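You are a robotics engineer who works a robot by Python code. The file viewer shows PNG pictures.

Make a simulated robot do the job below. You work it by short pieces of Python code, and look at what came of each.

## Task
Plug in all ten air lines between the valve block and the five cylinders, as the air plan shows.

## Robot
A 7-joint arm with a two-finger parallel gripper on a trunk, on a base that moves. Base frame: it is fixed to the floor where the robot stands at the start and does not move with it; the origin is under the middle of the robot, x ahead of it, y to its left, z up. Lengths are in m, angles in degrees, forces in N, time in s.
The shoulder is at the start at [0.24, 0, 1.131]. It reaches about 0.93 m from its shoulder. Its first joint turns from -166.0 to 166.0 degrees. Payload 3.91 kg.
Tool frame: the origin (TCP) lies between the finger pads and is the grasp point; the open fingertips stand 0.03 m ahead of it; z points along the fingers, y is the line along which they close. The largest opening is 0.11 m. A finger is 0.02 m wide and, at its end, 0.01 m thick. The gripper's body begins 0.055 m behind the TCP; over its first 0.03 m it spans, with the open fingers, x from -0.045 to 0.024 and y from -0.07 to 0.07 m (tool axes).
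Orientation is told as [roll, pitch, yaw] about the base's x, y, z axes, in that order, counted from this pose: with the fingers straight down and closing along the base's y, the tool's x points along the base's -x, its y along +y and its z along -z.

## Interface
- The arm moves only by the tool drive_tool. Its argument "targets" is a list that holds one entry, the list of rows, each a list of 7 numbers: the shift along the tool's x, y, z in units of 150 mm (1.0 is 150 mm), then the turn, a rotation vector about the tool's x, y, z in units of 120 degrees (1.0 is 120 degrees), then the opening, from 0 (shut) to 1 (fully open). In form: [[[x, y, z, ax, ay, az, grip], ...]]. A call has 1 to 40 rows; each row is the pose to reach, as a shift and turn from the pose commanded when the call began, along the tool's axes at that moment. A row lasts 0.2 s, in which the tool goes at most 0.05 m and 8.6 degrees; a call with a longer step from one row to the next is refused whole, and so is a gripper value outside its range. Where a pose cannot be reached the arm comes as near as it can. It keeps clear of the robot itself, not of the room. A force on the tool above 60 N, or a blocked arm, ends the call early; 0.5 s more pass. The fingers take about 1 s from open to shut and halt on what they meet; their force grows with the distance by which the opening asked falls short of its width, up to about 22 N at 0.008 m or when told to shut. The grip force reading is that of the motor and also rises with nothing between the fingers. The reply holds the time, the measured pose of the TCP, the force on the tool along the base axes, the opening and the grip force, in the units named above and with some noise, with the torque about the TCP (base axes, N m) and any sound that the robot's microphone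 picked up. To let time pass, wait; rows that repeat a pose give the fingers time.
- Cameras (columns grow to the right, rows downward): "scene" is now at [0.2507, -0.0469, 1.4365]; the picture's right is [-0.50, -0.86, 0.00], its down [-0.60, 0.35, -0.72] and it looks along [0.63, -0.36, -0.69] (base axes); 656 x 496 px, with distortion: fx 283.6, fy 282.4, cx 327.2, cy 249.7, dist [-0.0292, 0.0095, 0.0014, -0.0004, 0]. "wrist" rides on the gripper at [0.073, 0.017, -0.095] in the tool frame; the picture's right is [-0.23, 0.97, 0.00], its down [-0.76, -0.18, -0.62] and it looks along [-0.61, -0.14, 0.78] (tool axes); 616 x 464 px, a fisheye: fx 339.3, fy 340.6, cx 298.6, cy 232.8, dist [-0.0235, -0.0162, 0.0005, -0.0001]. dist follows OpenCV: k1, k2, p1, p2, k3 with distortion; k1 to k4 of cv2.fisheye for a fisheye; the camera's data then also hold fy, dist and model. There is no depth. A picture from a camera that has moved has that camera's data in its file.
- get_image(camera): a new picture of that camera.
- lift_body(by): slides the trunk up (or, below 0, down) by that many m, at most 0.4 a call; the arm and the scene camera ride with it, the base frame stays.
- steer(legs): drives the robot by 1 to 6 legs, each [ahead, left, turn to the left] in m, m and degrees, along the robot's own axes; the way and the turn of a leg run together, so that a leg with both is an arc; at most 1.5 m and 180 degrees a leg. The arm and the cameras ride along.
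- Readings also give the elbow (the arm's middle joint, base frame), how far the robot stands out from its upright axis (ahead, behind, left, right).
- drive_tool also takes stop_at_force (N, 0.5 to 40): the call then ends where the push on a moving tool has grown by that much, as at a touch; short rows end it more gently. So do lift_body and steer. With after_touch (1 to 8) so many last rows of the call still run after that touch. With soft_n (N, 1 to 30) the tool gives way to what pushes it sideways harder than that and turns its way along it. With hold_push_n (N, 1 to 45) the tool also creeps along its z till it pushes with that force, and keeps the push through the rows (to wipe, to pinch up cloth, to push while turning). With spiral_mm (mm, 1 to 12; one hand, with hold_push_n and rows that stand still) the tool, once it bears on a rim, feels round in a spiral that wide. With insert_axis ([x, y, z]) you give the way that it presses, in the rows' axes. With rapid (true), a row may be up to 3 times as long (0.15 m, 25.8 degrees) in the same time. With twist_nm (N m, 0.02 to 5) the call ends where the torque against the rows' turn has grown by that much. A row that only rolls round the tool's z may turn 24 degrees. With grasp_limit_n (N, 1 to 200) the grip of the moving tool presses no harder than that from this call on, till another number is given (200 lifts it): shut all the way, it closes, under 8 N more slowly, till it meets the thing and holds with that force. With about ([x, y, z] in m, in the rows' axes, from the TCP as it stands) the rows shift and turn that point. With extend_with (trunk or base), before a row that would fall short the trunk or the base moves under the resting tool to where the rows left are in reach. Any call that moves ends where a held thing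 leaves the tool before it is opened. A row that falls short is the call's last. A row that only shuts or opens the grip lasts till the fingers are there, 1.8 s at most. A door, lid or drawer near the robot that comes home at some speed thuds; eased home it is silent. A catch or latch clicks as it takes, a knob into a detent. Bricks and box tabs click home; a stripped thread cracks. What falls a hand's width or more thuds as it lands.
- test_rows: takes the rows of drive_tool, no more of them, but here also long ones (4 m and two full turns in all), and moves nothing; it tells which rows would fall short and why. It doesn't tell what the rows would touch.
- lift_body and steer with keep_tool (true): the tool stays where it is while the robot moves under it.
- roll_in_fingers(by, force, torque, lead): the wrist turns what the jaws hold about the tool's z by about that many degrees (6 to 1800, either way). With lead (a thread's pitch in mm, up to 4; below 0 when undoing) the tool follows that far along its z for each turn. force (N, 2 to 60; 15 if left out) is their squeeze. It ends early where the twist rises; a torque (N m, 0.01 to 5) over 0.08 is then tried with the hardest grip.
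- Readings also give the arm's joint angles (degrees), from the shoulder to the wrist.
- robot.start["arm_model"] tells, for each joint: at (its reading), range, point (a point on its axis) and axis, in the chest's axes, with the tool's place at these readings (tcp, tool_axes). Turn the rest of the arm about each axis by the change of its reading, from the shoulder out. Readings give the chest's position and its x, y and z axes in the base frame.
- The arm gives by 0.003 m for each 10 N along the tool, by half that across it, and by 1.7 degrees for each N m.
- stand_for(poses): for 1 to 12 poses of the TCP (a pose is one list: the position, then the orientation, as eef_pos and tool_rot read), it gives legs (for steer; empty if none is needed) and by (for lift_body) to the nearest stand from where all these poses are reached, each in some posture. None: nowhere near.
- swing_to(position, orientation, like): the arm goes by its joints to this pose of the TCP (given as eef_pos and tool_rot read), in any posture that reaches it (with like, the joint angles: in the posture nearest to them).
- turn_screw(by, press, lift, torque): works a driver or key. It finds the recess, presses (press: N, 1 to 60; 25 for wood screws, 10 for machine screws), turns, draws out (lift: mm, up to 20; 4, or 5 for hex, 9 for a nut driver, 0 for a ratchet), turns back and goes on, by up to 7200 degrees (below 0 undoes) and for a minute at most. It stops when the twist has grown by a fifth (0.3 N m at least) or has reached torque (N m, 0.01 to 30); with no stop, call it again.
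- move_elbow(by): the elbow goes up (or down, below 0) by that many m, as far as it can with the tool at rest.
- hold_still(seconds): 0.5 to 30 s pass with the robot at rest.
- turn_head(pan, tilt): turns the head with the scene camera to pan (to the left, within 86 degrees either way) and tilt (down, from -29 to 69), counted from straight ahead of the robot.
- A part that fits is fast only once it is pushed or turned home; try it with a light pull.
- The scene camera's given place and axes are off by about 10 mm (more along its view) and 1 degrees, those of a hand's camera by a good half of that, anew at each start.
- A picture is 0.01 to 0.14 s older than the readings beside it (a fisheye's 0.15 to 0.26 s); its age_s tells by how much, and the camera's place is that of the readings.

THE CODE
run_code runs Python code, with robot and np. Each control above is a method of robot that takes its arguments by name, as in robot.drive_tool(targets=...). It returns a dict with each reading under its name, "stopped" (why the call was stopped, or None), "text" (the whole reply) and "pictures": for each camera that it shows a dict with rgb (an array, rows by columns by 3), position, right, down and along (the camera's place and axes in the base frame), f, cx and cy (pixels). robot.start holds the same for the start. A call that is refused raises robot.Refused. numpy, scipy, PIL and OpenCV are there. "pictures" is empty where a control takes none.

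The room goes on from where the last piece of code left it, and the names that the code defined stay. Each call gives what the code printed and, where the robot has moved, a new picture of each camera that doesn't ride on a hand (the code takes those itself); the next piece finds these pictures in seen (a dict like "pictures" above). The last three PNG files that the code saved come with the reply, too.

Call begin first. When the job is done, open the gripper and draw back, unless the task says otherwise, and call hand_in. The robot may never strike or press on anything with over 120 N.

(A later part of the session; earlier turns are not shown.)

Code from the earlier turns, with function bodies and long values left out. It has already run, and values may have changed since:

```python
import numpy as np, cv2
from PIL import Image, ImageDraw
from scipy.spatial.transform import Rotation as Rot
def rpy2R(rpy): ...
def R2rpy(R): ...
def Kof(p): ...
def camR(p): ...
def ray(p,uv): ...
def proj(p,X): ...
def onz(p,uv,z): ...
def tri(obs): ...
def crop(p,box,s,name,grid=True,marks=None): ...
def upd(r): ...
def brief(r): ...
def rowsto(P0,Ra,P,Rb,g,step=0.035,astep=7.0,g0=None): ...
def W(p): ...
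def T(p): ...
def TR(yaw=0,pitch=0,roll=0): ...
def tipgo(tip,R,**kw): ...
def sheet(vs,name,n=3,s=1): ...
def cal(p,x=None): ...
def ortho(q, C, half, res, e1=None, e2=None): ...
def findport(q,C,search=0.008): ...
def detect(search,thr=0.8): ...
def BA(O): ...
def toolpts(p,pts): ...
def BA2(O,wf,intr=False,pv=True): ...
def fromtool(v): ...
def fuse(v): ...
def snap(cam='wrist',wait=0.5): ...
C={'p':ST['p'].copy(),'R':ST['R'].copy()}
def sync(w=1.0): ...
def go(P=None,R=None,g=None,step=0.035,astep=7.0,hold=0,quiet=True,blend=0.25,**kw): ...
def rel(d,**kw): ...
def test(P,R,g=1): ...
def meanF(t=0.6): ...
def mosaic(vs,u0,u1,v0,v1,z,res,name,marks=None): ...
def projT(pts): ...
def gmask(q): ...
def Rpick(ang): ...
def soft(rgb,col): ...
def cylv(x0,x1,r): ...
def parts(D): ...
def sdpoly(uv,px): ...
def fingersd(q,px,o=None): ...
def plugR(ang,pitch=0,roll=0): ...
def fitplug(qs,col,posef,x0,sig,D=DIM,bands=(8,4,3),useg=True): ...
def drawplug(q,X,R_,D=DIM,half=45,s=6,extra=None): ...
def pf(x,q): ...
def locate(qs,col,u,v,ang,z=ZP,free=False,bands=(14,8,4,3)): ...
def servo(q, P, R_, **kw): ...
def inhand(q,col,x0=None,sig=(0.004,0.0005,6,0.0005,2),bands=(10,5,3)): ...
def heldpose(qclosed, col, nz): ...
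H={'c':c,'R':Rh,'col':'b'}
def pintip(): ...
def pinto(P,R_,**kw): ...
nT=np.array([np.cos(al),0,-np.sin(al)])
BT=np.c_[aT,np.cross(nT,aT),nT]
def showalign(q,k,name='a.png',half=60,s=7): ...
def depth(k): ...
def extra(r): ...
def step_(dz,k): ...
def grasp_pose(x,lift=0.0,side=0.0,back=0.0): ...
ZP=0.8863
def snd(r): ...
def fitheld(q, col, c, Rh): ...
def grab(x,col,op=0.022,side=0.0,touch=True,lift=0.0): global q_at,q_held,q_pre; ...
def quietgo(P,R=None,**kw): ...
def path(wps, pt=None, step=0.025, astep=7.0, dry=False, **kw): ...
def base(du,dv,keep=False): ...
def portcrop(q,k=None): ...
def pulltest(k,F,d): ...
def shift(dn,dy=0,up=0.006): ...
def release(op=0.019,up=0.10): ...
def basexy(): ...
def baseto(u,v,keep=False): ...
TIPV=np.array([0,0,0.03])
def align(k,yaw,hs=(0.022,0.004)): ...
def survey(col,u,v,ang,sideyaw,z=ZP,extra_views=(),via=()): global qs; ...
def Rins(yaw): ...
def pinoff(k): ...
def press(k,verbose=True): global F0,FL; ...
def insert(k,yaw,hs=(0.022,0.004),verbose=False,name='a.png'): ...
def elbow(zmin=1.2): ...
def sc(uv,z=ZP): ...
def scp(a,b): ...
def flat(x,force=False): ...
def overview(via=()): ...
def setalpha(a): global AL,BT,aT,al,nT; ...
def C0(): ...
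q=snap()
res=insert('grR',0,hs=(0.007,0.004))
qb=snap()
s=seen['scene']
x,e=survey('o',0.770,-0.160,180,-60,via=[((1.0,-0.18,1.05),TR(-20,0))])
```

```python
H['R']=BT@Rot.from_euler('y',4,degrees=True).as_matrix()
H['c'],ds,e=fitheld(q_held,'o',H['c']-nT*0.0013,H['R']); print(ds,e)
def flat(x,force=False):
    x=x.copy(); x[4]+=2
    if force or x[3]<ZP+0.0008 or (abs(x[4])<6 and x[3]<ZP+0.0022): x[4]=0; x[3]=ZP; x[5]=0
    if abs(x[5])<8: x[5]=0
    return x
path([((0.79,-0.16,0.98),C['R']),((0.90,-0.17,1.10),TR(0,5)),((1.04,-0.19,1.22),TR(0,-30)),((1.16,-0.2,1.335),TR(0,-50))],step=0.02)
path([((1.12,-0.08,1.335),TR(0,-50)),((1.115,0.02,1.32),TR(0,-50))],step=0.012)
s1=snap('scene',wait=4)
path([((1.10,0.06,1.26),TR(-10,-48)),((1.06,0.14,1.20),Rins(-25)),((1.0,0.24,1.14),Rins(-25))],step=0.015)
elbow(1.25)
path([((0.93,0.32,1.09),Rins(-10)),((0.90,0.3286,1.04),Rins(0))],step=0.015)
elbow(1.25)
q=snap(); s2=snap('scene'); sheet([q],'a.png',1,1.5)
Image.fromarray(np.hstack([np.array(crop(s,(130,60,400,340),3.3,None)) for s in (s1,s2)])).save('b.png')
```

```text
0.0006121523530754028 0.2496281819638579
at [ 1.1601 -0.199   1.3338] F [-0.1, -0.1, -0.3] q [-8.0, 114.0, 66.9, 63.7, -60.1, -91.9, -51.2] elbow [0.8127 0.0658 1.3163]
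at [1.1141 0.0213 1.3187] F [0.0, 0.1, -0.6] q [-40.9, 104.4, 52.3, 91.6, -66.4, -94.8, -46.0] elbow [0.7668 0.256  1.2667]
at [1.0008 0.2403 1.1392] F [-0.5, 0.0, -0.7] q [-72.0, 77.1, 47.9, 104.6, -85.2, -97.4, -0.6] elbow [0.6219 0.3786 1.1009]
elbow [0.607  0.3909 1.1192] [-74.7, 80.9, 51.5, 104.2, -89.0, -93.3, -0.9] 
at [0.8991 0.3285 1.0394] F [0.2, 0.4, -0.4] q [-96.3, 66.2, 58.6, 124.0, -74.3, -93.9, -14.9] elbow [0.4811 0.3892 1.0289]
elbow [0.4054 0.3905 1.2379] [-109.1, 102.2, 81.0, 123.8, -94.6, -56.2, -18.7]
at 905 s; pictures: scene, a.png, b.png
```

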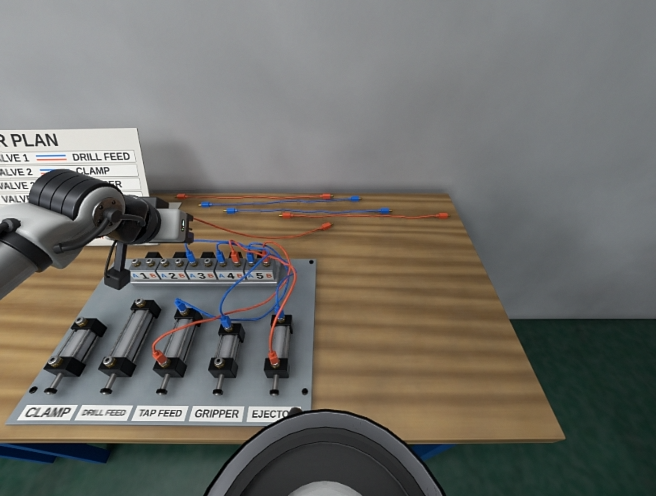

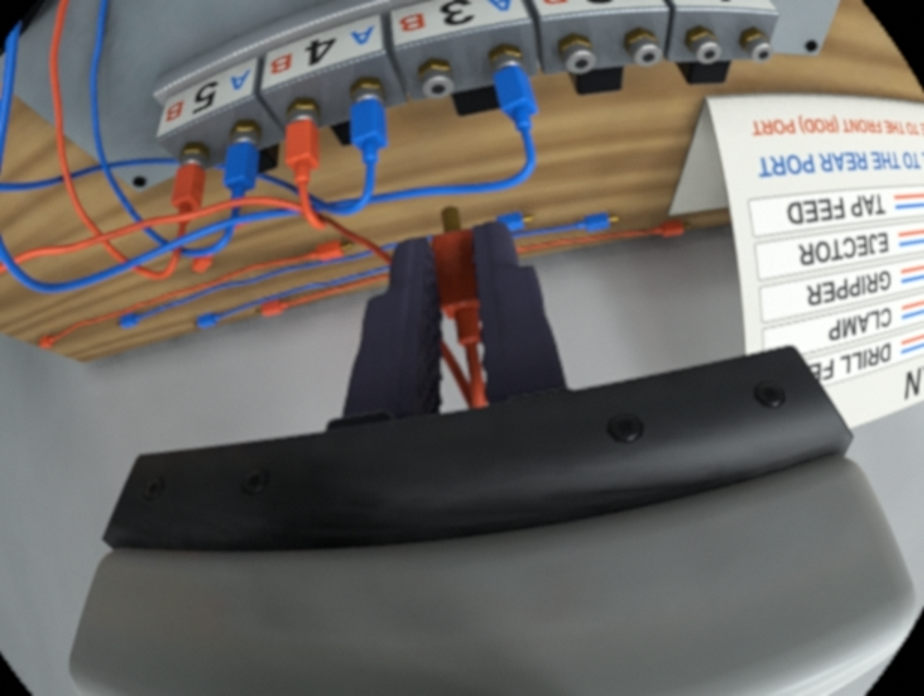

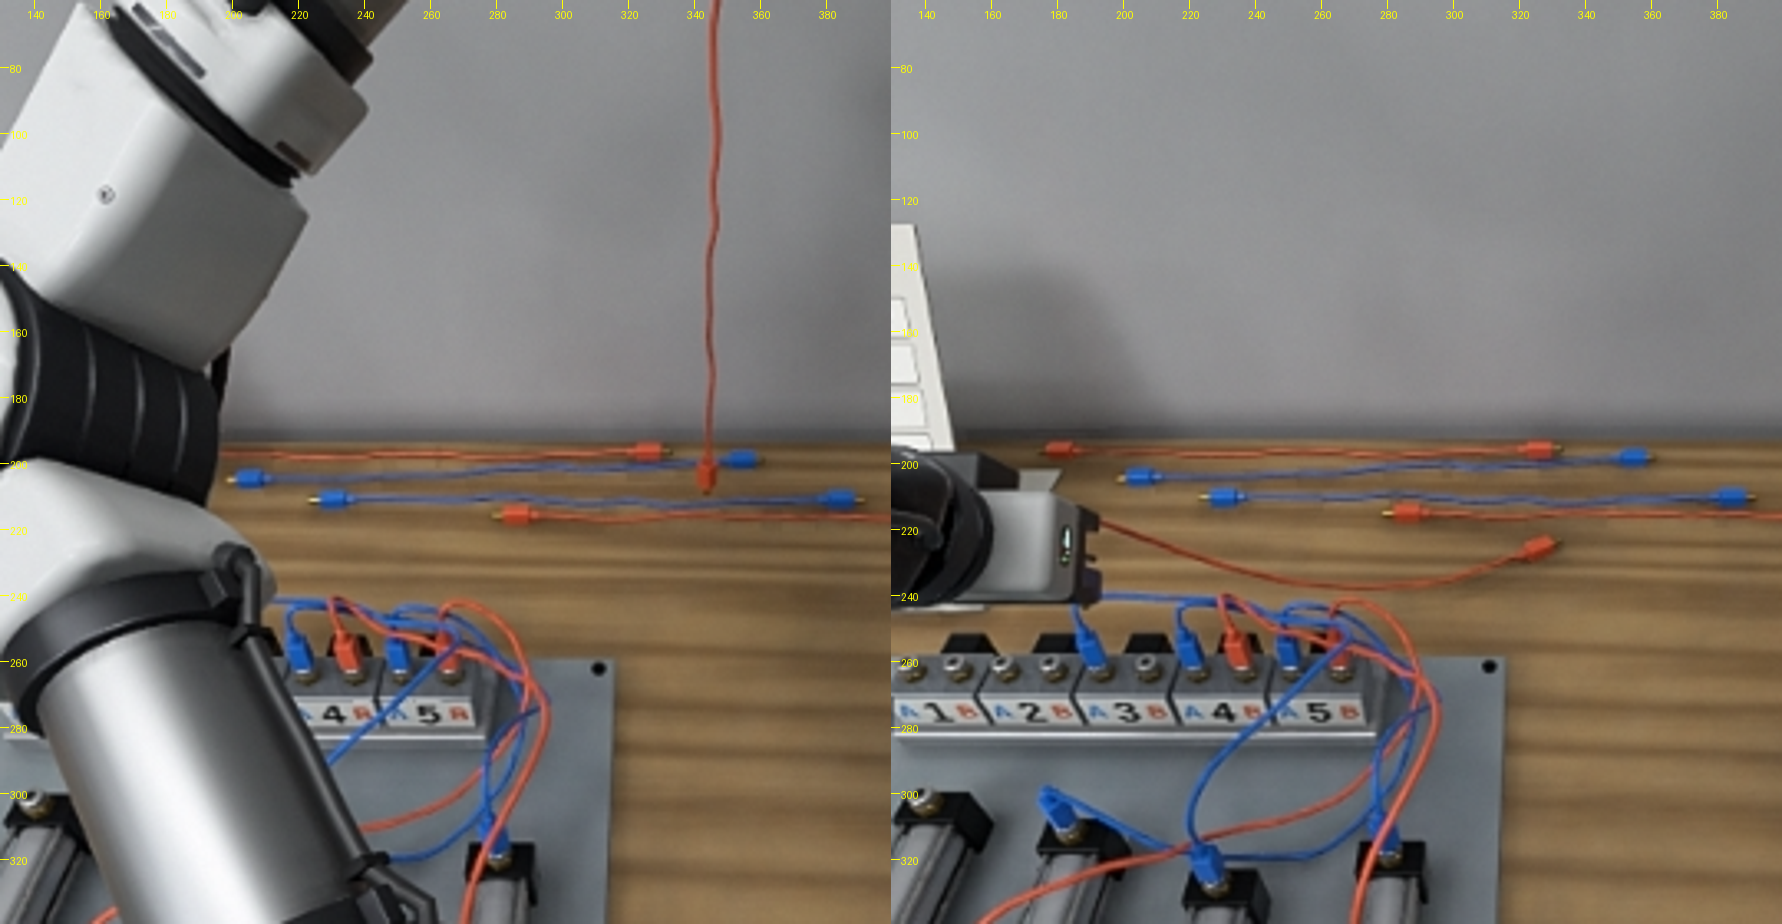

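```python
path([((0.902,0.3286,0.99),Rins(0)),((0.907,0.3286,0.966),Rins(0)),((0.926,0.3286,0.966),Rins(0))],step=0.008)
q=snap(); sheet([q],'c.png',1,1.5)
res=insert('3B',0,hs=(0.010,0.004))
if res=='ok':
    qa=release(op=0.018); sheet([qa],'b.png',1,1.5)
```

```text
at [0.9248 0.3277 0.9648] F [0.2, 0.2, -0.3] q [-104.1, 97.2, 91.4, 122.7, -81.6, -50.9, -23.9] elbow [0.4353 0.4075 1.202 ]
port seen True 0.94 [-1.5  0.5  0. ]
port seen True 0.94 [ 0.3 -0.4  0. ]
final: pin-map n,y,z [-1.   0.3  3.6] port n,y 0.91 [-0.6  0. ]
ON THE RIM depth -0.9 Fn,y [-0.   0.1] Fz 6.1 pin-map [-2.5  0.6]
retry at -0.0018
ON THE RIM depth -0.8 Fn,y [0.2 0.1] Fz 6.8 pin-map [-4.1  0.1]
retry at -0.0036
ON THE RIM depth -0.5 Fn,y [-0.2  0.9] Fz 6.1 pin-map [-5.1 -0.3]
retry at 0.0018
seated depth 10.2 ['snap'] pin-map n,y [ 1.1 -1.1] Fn,y [ 0.2 -0.4]
pull [-1.5 -0.6 -5.6] depth 10.5 []
3B ok
at 953 s; pictures: scene, c.png, a.png, b.png
```

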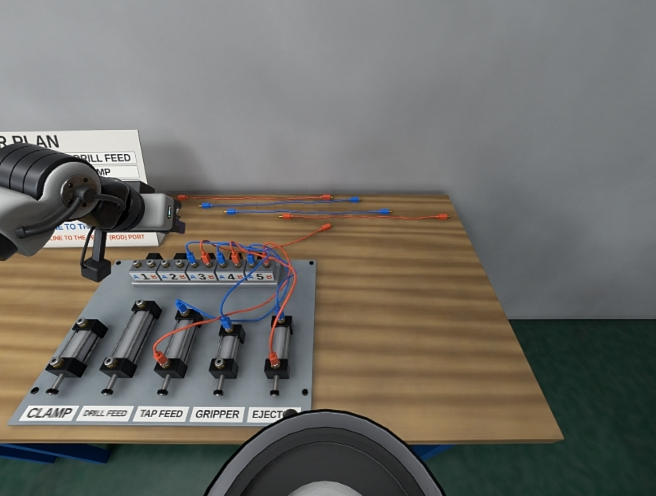

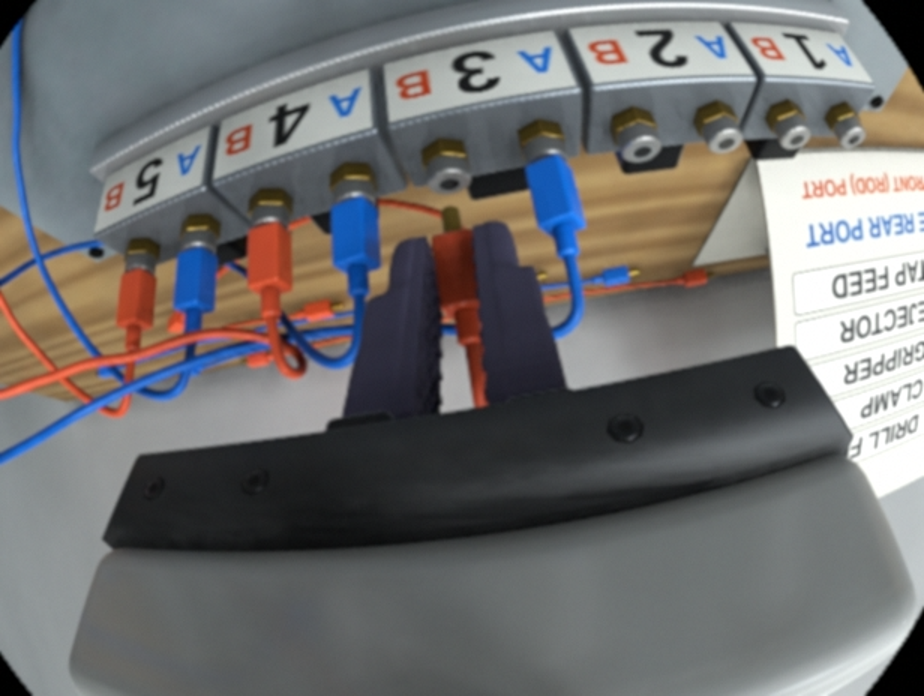

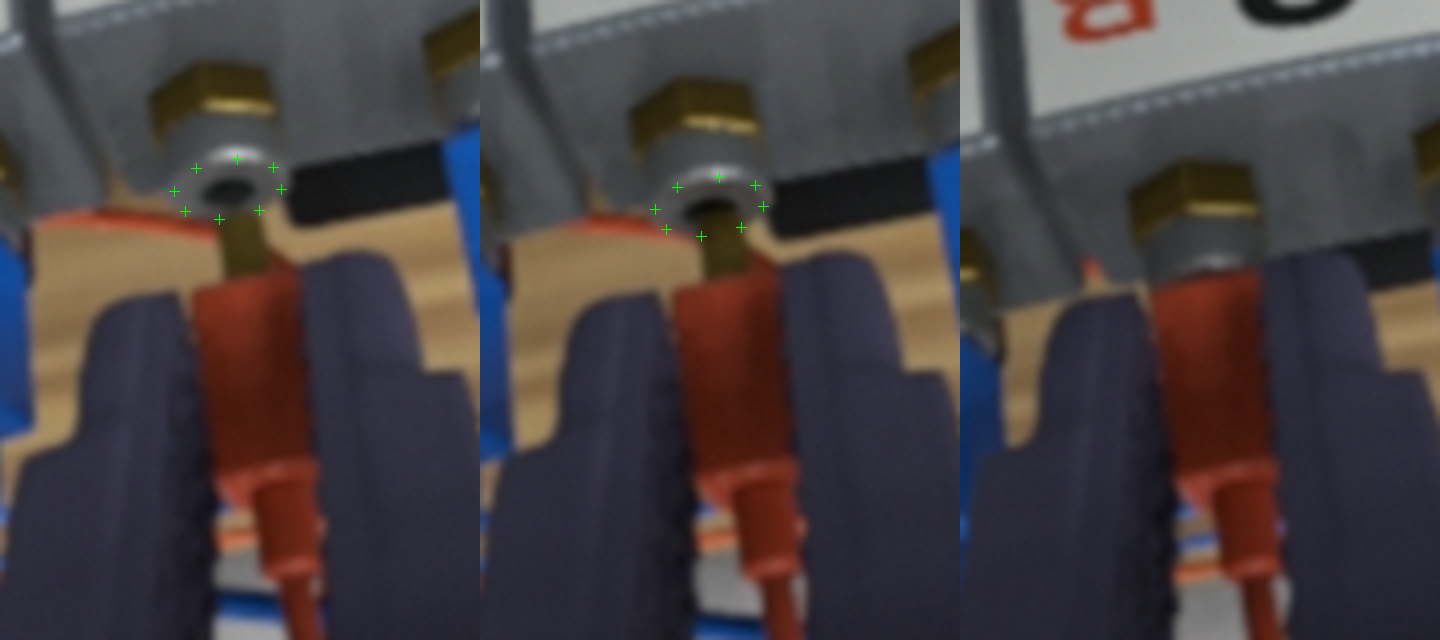

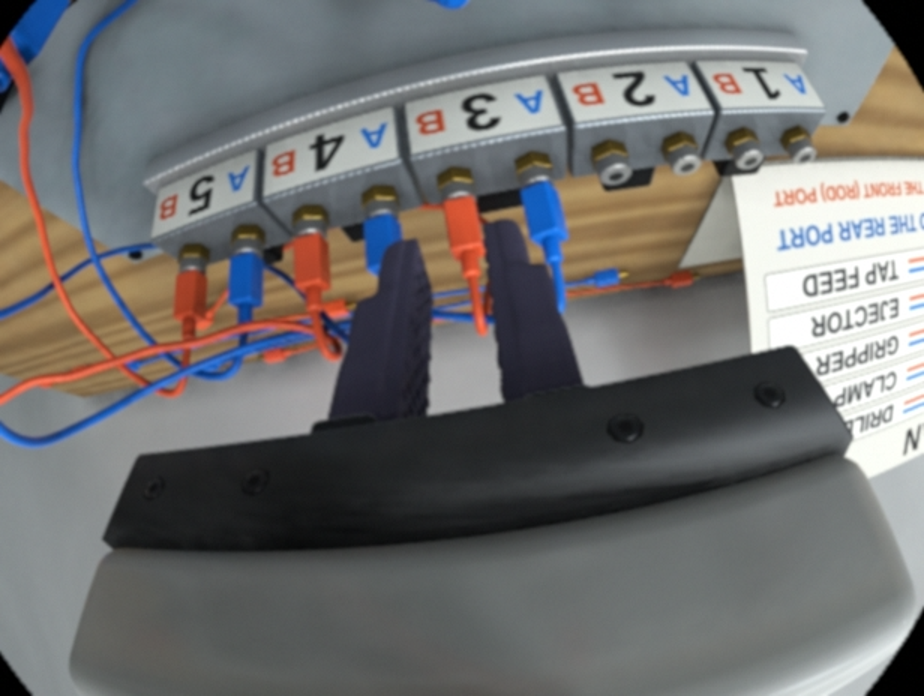

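```python
setalpha(50)
u,v,ang=scp((326,227),(314,233)); print(u,v,ang)
path([((0.98,0.25,1.18),TR(-40,-10)),((1.08,0.1,1.12),TR(-100,0))],pt=TIPV)
elbow(1.25)
x,e=survey('o',u,v,ang,-135)
elbow(1.25)
```

```text
1.1191355123350453 0.058130363988621536 -53.93016551783531
at [1.0799 0.0998 1.122 ] F [0.2, 0.1, 0.4] q [-42.0, 108.1, 83.4, 71.1, -105.1, -101.9, 68.3] elbow [0.7651 0.2556 1.2738]
at [1.1172 0.0578 0.9606] F [0.4, 0.1, -0.8] q [-30.5, 89.8, 85.5, 52.8, -101.3, -99.0, 111.2] elbow [0.8156 0.2054 1.1677]
TEST (16 rows): would fall short: row 13, 14, 15, 16 (row 13: joint 7 at its end (1 is at the shoulder); short by 0.006 m and 8.0 degrees; another posture of the arm reaches the last pose; with extend_with the robot looks for a place from which the rows are in reach)
Traceback (most recent call last):
  File "code74", line 6, in <module>
    x,e=survey('o',u,v,ang,-135)
        ~~~~~~^^^^^^^^^^^^^^^^^^
  File "code43", line 10, in survey
    path([((u,v,z+0.10),Rm),(T(P+R_@TIPV),R_)],pt=TIPV); qd=snap()
    ~~~~^^^^^^^^^^^^^^^^^^^^^^^^^^^^^^^^^^^^^^^^^^^^^^^
  File "code32", line 17, in path
    if not dry: raise RuntimeError('path not in reach')
                ^^^^^^^^^^^^^^^^^^^^^^^^^^^^^^^^^^^^^^^
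RuntimeError: path not in reach
at 960 s; pictures: scene
```

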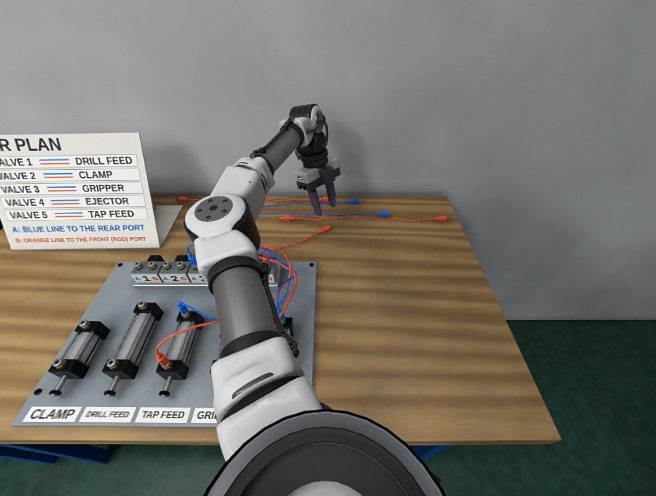

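```python
path([((1.11,0.06,1.02),TR(-90,0)),((1.11,0.06,1.02),TR(0,0)),((1.11,0.06,1.02),TR(36,0))],pt=TIPV)
elbow(1.27)
x,e=survey('o',u,v,ang,36)
elbow(1.27)
```

```text
at [1.11   0.0592 1.0196] F [0.1, -0.2, 0.5] q [-36.1, 101.5, 92.3, 70.2, -101.6, -91.9, -69.9] elbow [0.7952 0.2316 1.2394]
elbow [0.79   0.2205 1.2647] [-35.4, 107.5, 100.8, 70.2, -110.1, -86.4, -68.1] 
at [1.1188 0.058  0.9599] F [-0.2, -0.4, -0.5] q [-36.6, 107.8, 107.5, 83.3, -95.5, -72.7, -81.3] elbow [0.7807 0.2326 1.2676]
at [1.1219 0.0541 0.947 ] F [-0.2, -0.4, -0.5] q [-56.6, 95.5, 100.8, 89.4, -116.4, -43.5, -147.5] elbow [0.7122 0.3336 1.1902]
plug [  1.1208   0.0566 -58.3364   0.8857  -4.4503  -0.0678] 0.149
elbow [0.7226 0.3006 1.2709] [-51.4, 109.9, 117.7, 89.3, -145.2, -31.6, -130.8]
at 974 s; pictures: scene, b.png
```

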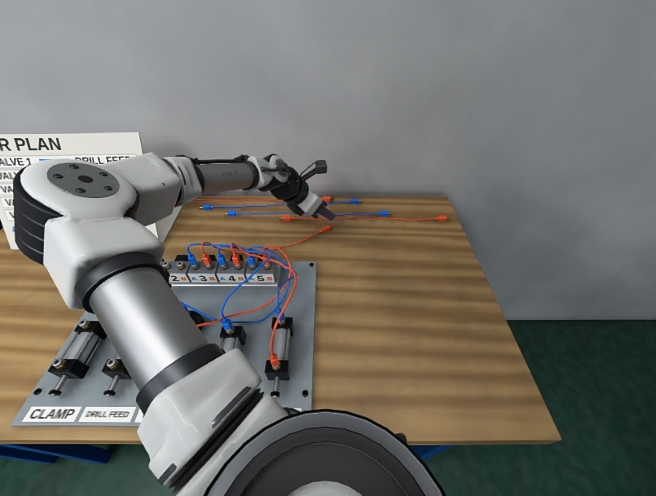

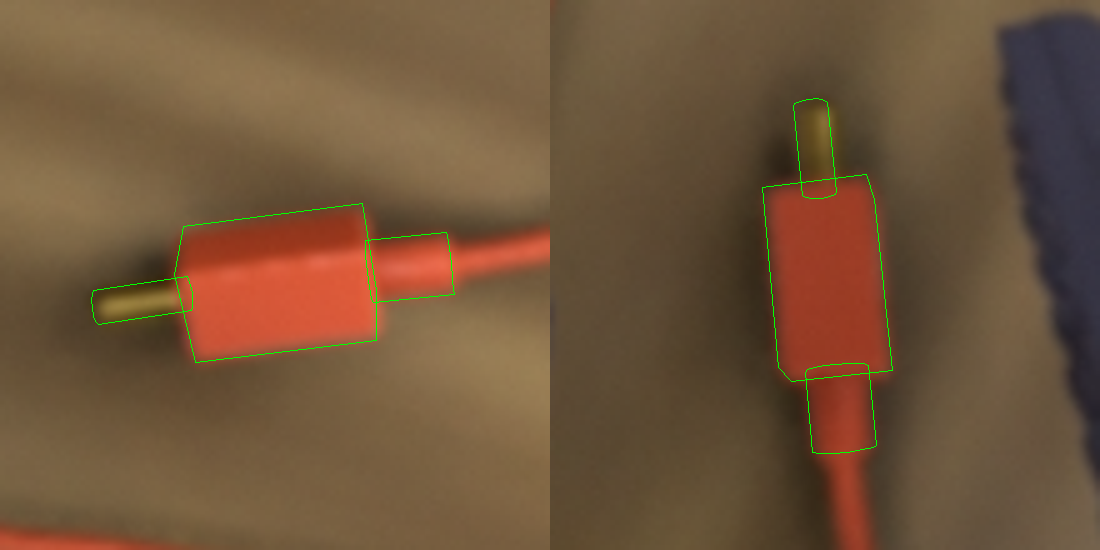

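```python
grab(flat(x),'o',op=0.024); Image.open('a.png').save('c.png')
path([((1.10,0.09,1.0),TR(110,25)),((1.04,0.17,1.14),TR(70,-10)),((0.98,0.27,1.23),TR(30,-35)),((0.92,0.29,1.24),Rins(10))],step=0.02)
s1=snap('scene')
baseto(-0.05,0.12,True)
path([((0.80,0.27,1.19),Rins(5)),((0.72,0.25,1.09),Rins(0)),((0.7036,0.2446,0.985),Rins(0))],step=0.015)
elbow(1.2)
q=snap(); s2=snap('scene'); sheet([q],'a.png',1,1.5)
Image.fromarray(np.hstack([np.array(crop(s,(130,60,400,340),3.3,None)) for s in (s1,s2)])).save('b.png')
```

```text
refit [  1.1206   0.0572 -59.6976] 0.19 shift mm [-0.2  0.6]
touch True above planned mm -1.3
opening 0.0119 held a,n mm 0.5 0.7 fit 0.3 0.172
at [0.9184 0.29   1.2379] F [-0.5, 0.2, 0.0] q [-97.3, 95.4, 51.5, 123.2, -84.6, -79.5, -39.5] elbow [0.4687 0.4074 1.225 ]
base [-0.0476  0.1199] -25.1 dt 6.5 tool [0.8967 0.28   1.2757] None  [-52.5, 105.1, 71.3, 74.3, -71.2, -70.1, -36.0]
at [0.7033 0.2442 0.9843] F [0.1, -0.2, 0.0] q [-87.1, 80.6, 87.6, 132.5, -47.3, -63.5, -51.6] elbow [0.2459 0.4709 1.1049]
elbow [0.2474 0.4768 1.2034] [-86.8, 97.3, 94.5, 132.4, -47.9, -51.4, -64.7]
at 1005 s; pictures: scene, c.png, a.png, b.png
```

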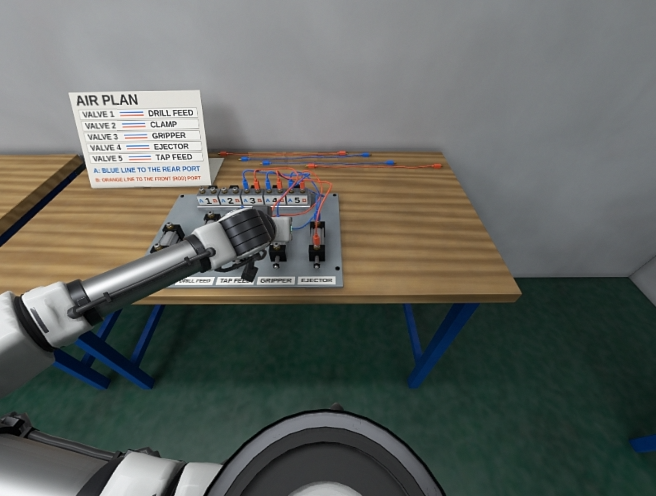

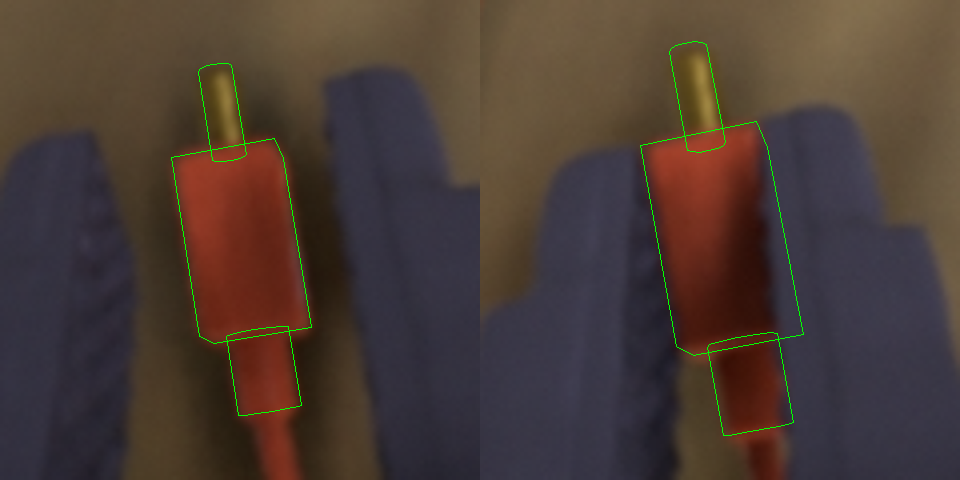

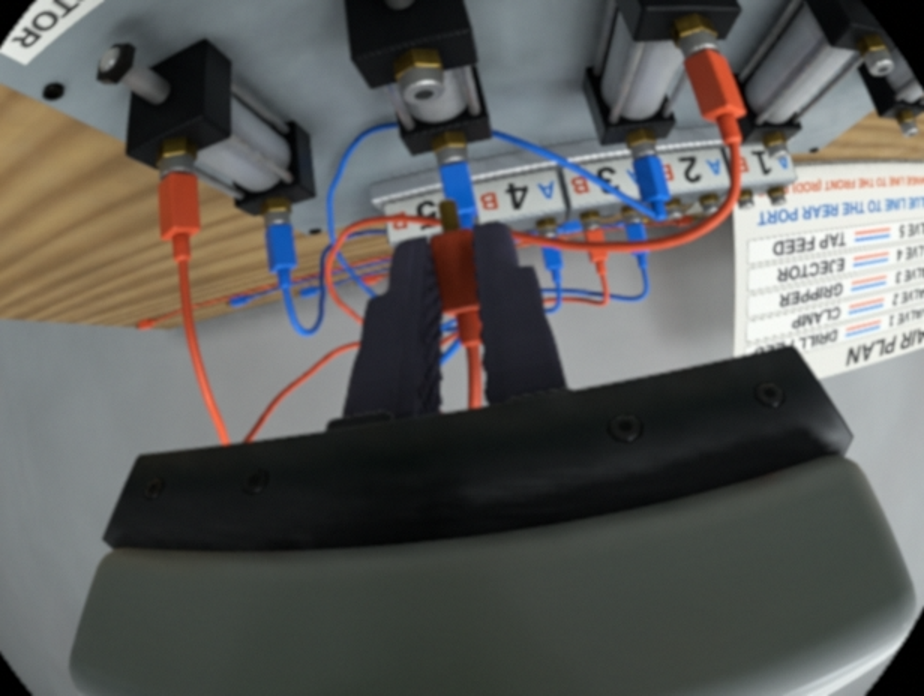

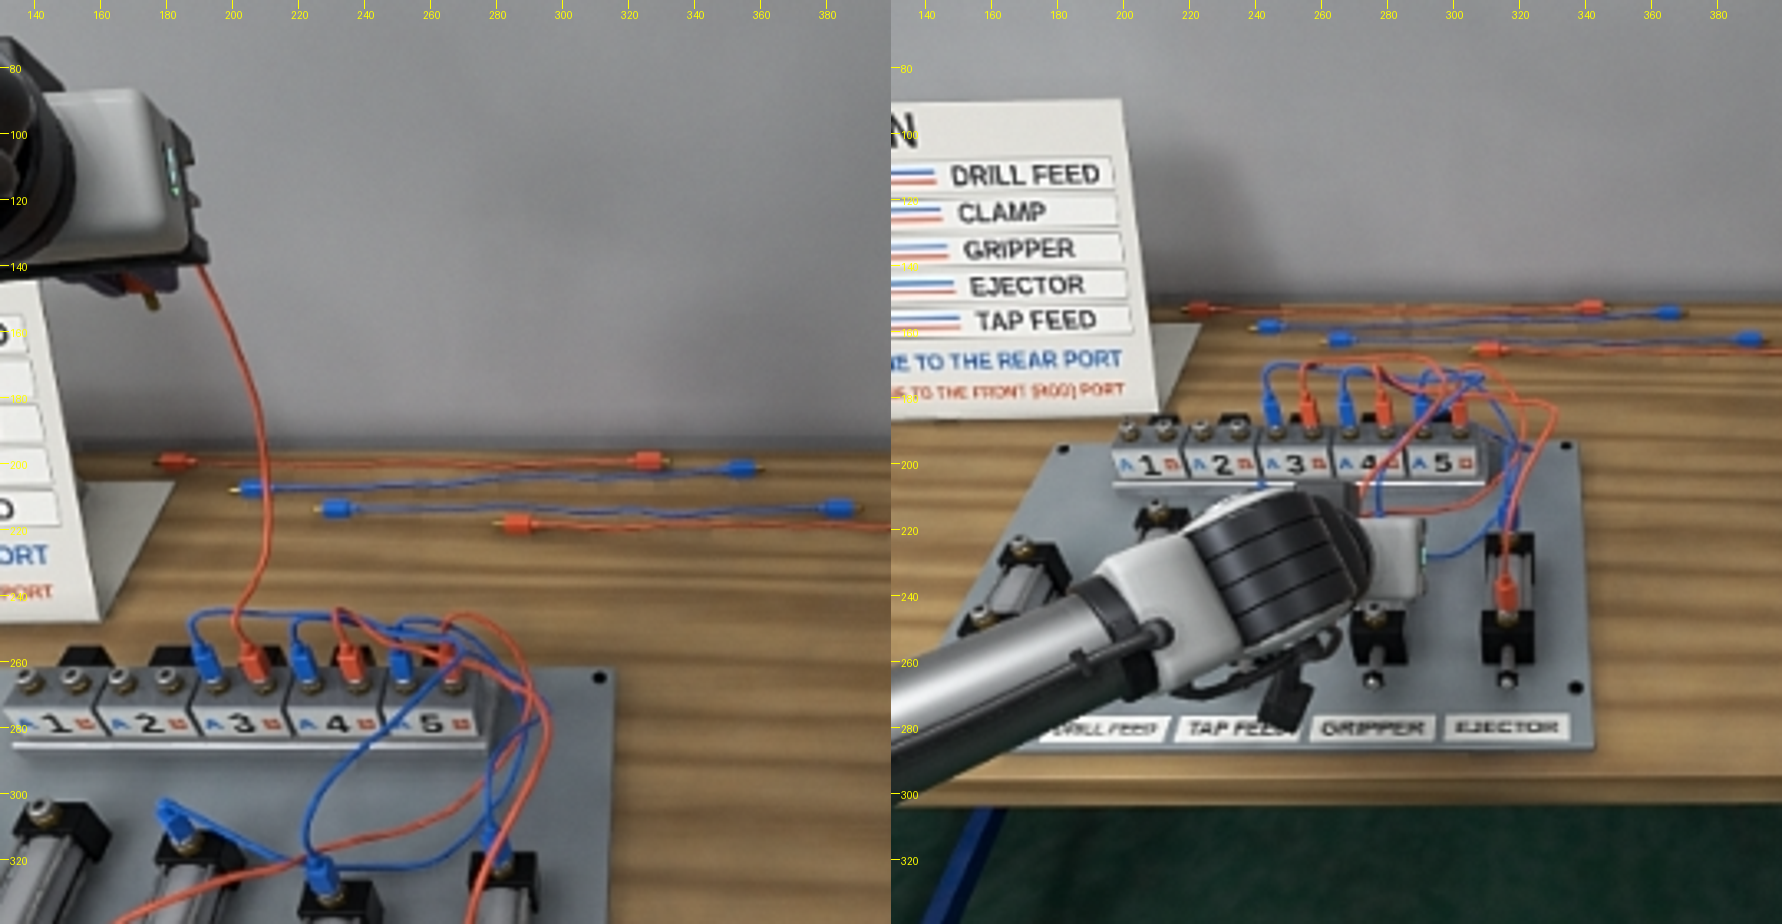

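```python
def insert(k,yaw,hs=(0.022,0.004),verbose=False,name='a.png'):
    q=align(k,yaw,hs); ims=[portcrop(q,k)]; cur=0; res=press(k,verbose)
    if res=='rim':
        ims.append(portcrop(snap(),k)); s=1 if FL[0]+(-1.0-pinoff(k)[0])*0.7>0.2 else -1
        for off in [s*0.0018,-s*0.0018,s*0.0036,-s*0.0036]:
            shift(off-cur); cur=off; print('retry at',off); res=press(k,verbose)
            if res!='rim': break
    ims.append(portcrop(snap())); Image.fromarray(np.hstack(ims)).save(name)
    print(k,res); return res
res=insert('grF',0)
if res=='ok':
    qa=release(); overview([((0.70,0.25,1.17),TR(0,-20))])
```

```text
port seen True 0.97 [-0.5 -0.1  0. ]
port seen True 0.95 [ 0.2 -0.2  0. ]
final: pin-map n,y,z [-1.5 -0.2  4.5] port n,y 0.87 [-1.4  0.6]
seated depth 10.4 ['snap'] pin-map n,y [ 0.  -0.6] Fn,y [-0.9 -1.1]
pull [-2.8 -0.1 -4.3] depth 10.8 []
grF ok
at [0.8303 0.2787 1.1498] F [0.2, -0.1, -0.7] q [-42.1, 108.6, 84.6, 51.7, -100.8, -101.0, -12.1] elbow [0.4702 0.3176 1.2775]
at [0.6994 0.5203 1.1787] F [-0.2, 0.3, 1.2] q [-71.6, 108.4, 78.1, 58.1, -101.7, -99.8, 9.3] elbow [0.3308 0.4315 1.2833]
at 1042 s; pictures: scene, a.png, c.png, b.png
```

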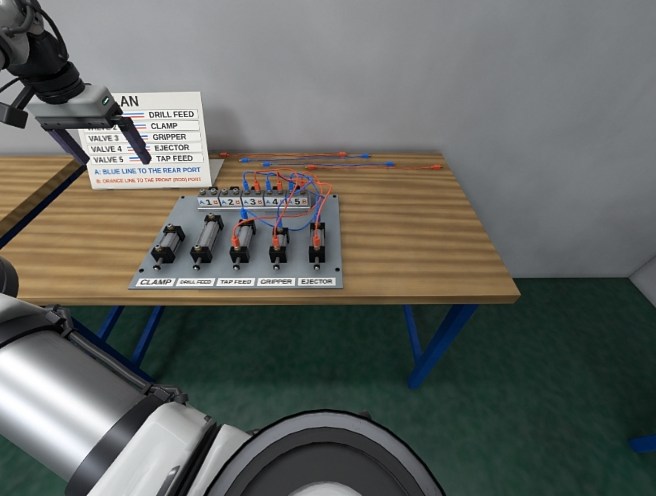

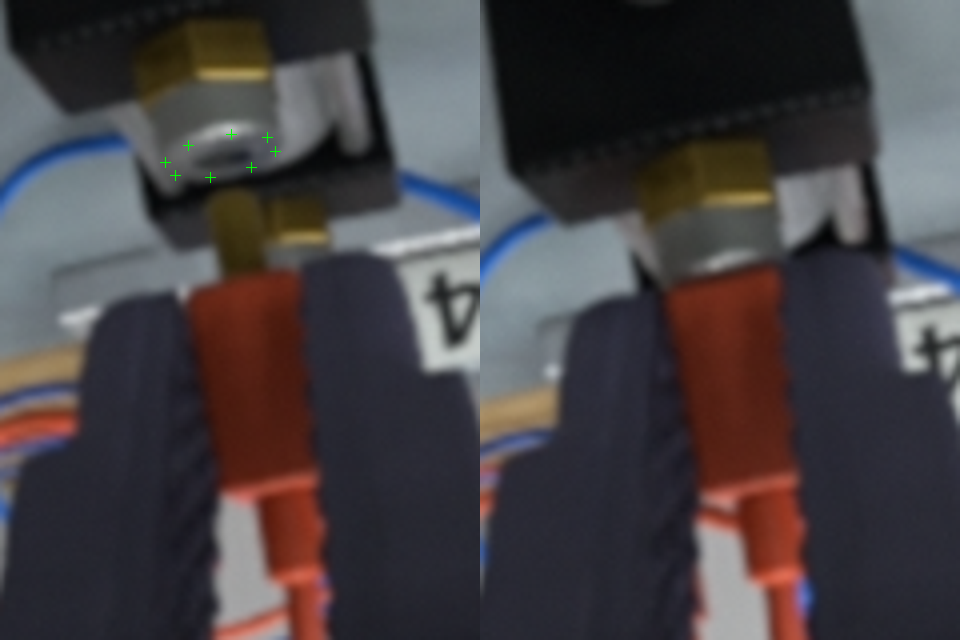

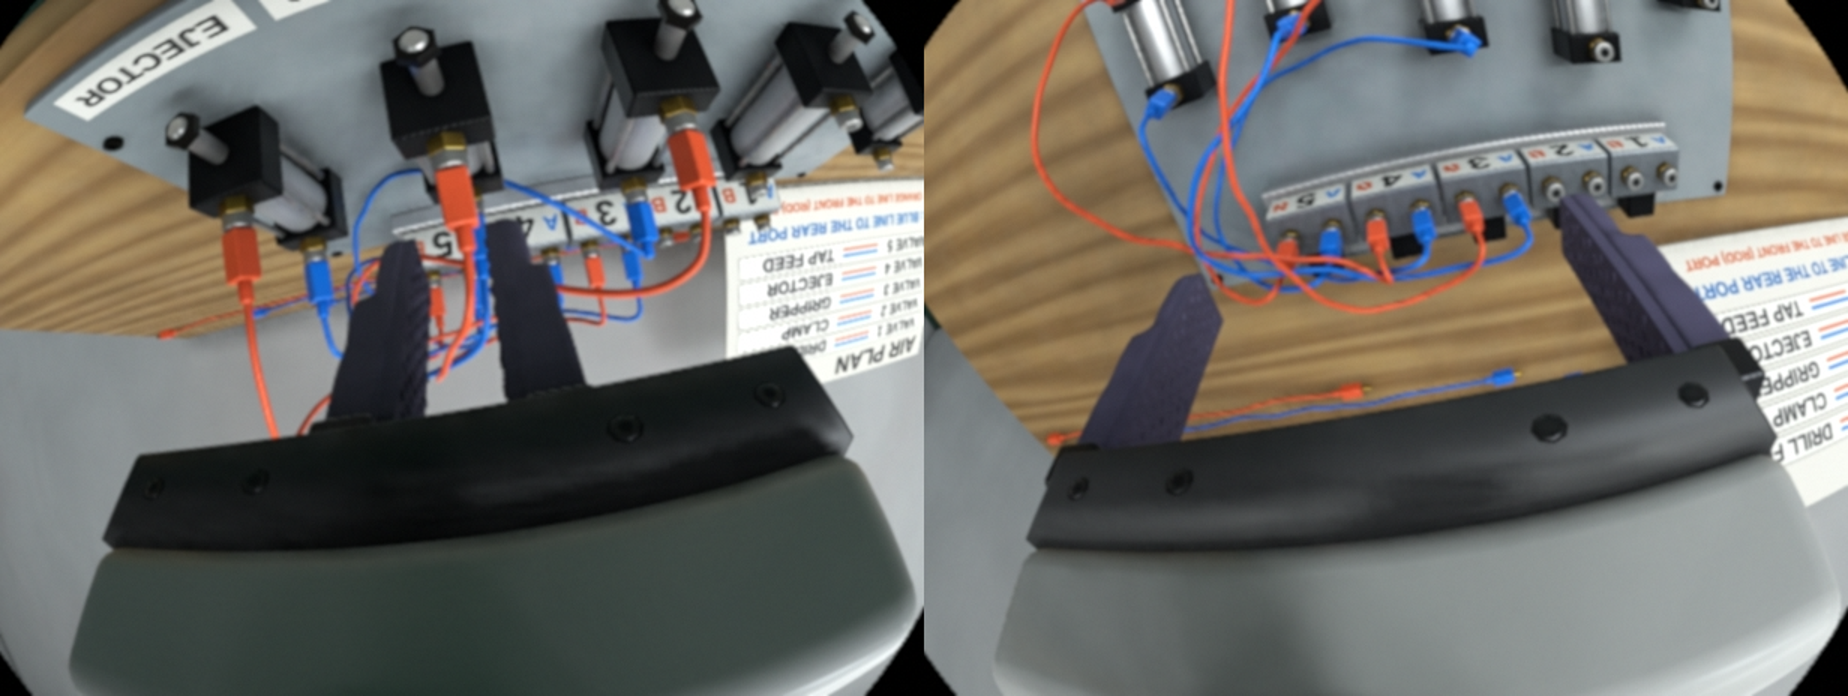

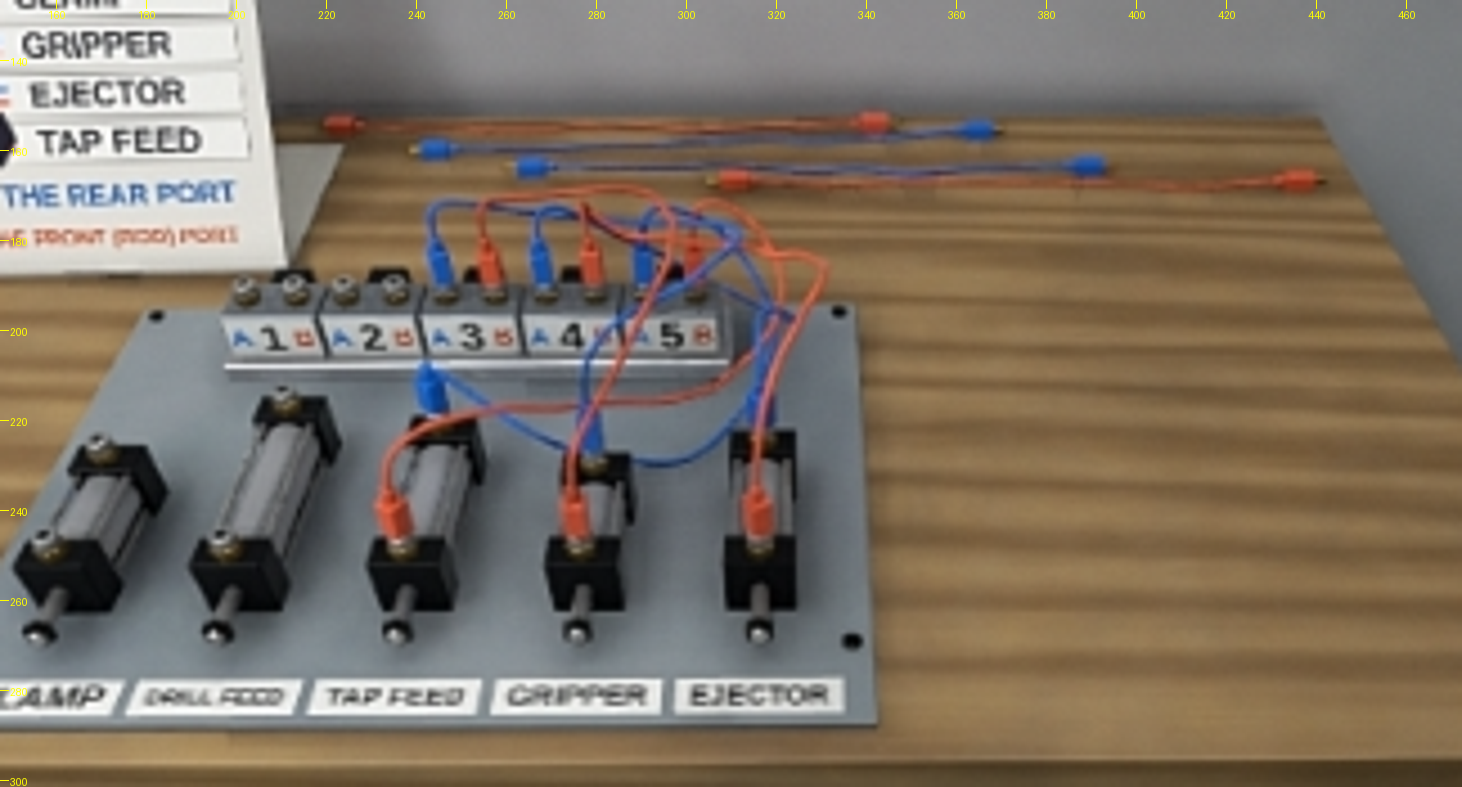

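```python
setalpha(45)
path([((0.74,0.2,1.17),TR(0,0))],pt=TIPV)
baseto(0.24,0.25)
baseto(0.295,0.25)
x,e=survey('b',1.192,0.351,89,0,via=[((1.13,0.33,1.12),TR(0,-15))])
elbow(1.22)
```

```text
at [0.7407 0.2016 1.171 ] F [0.5, -0.4, -0.7] q [-50.8, 113.0, 80.7, 77.4, -110.8, -103.5, -31.5] elbow [0.4289 0.3524 1.3081]
base [0.2384 0.2487] -24.5 dt 2.5 tool [1.0289 0.3402 1.2003] None  [-50.8, 113.0, 80.6, 77.4, -110.8, -103.5, -31.5]
base [0.293  0.2534] -24.4 dt 1.2 tool [1.0842 0.3405 1.1999] None  [-50.8, 113.0, 80.6, 77.4, -110.8, -103.5, -31.5]
at [1.1926 0.3509 0.9601] F [0.2, 0.7, -1.2] q [-47.7, 94.9, 93.0, 77.6, -87.5, -75.0, -30.8] elbow [0.8024 0.4978 1.1964]
at [1.1925 0.3567 0.9487] F [0.3, 0.2, -0.4] q [-20.7, 99.8, 116.7, 59.6, -75.3, -98.6, 54.8] elbow [0.8786 0.3511 1.2069]
plug [ 1.1908  0.3518 93.3734  0.8854  0.8031 -3.6714] 0.158
at 1056 s; pictures: scene, b.png
```

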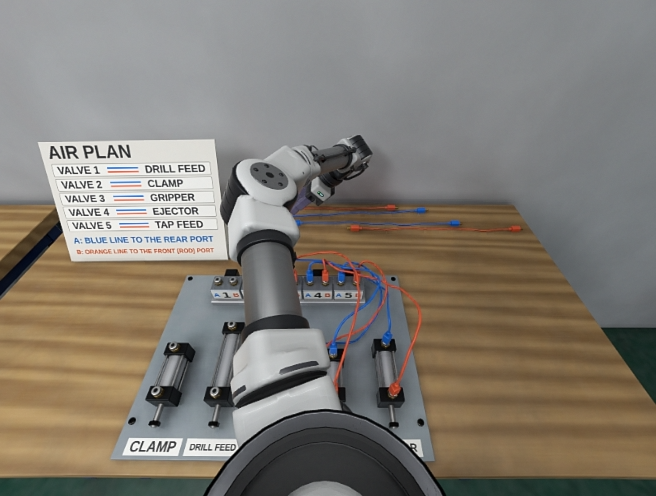

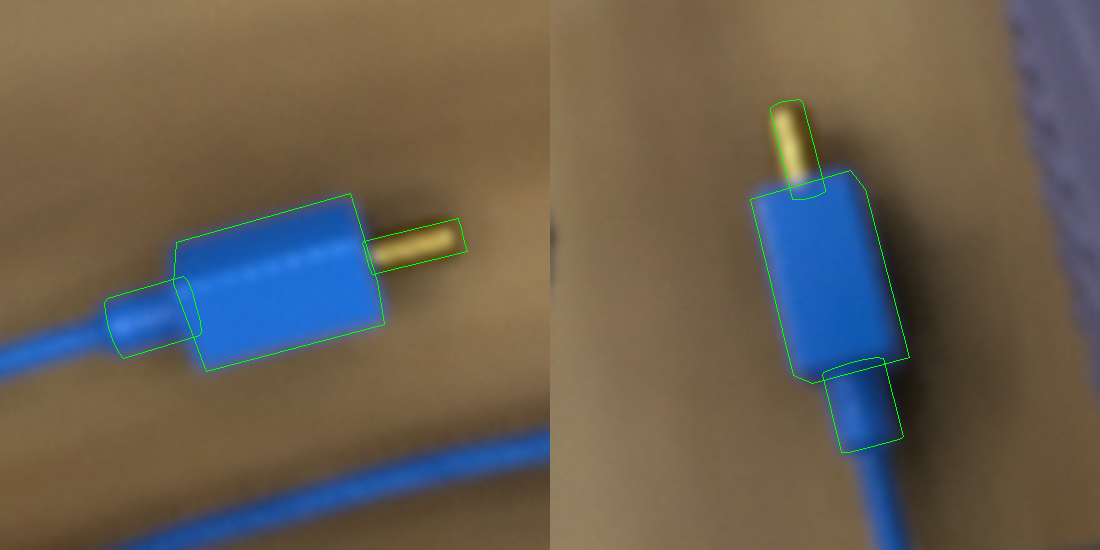

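```python
grab(flat(x),'b',op=0.024); Image.open('a.png').save('c.png')
path([((1.19,0.33,0.98),C['R']),((1.185,0.22,1.11),TR(-65,0)),((1.18,0.08,1.23),TR(-30,-35)),((1.18,-0.06,1.35),TR(0,-55))],step=0.02)
path([((1.12,0.0,1.50),TR(0,-65))],step=0.012)
s1=snap('scene',wait=2)
print(path([((1.0,0.3,1.50),TR(0,-65)),((0.88,0.55,1.50),TR(25,-65)),((0.87,0.85,1.45),TR(50,-60)),((0.87,0.86,1.32),TR(55,-55))],step=0.012,dry=True))
crop(s1,(200,0,560,340),3,'a.png')
```

```text
refit [ 1.1902  0.352  93.6454] 0.167 shift mm [-0.6  0.2]
touch True above planned mm -1.6
opening 0.012 held a,n mm 0.8 1.0 fit 0.5 0.337
at [ 1.1822 -0.0567  1.3552] F [1.0, 0.2, 0.4] q [-0.1, 114.2, 66.7, 63.3, -52.2, -94.0, -55.4] elbow [0.8591 0.2234 1.3174]
at [1.1183 0.0033 1.5016] F [0.4, 0.1, 0.4] q [-3.7, 120.6, 51.5, 67.0, -44.3, -102.1, -47.3] elbow [0.8357 0.2499 1.3592]
TEST (30 rows): every row is in reach
True
at 1079 s; pictures: scene, c.png, a.png
```

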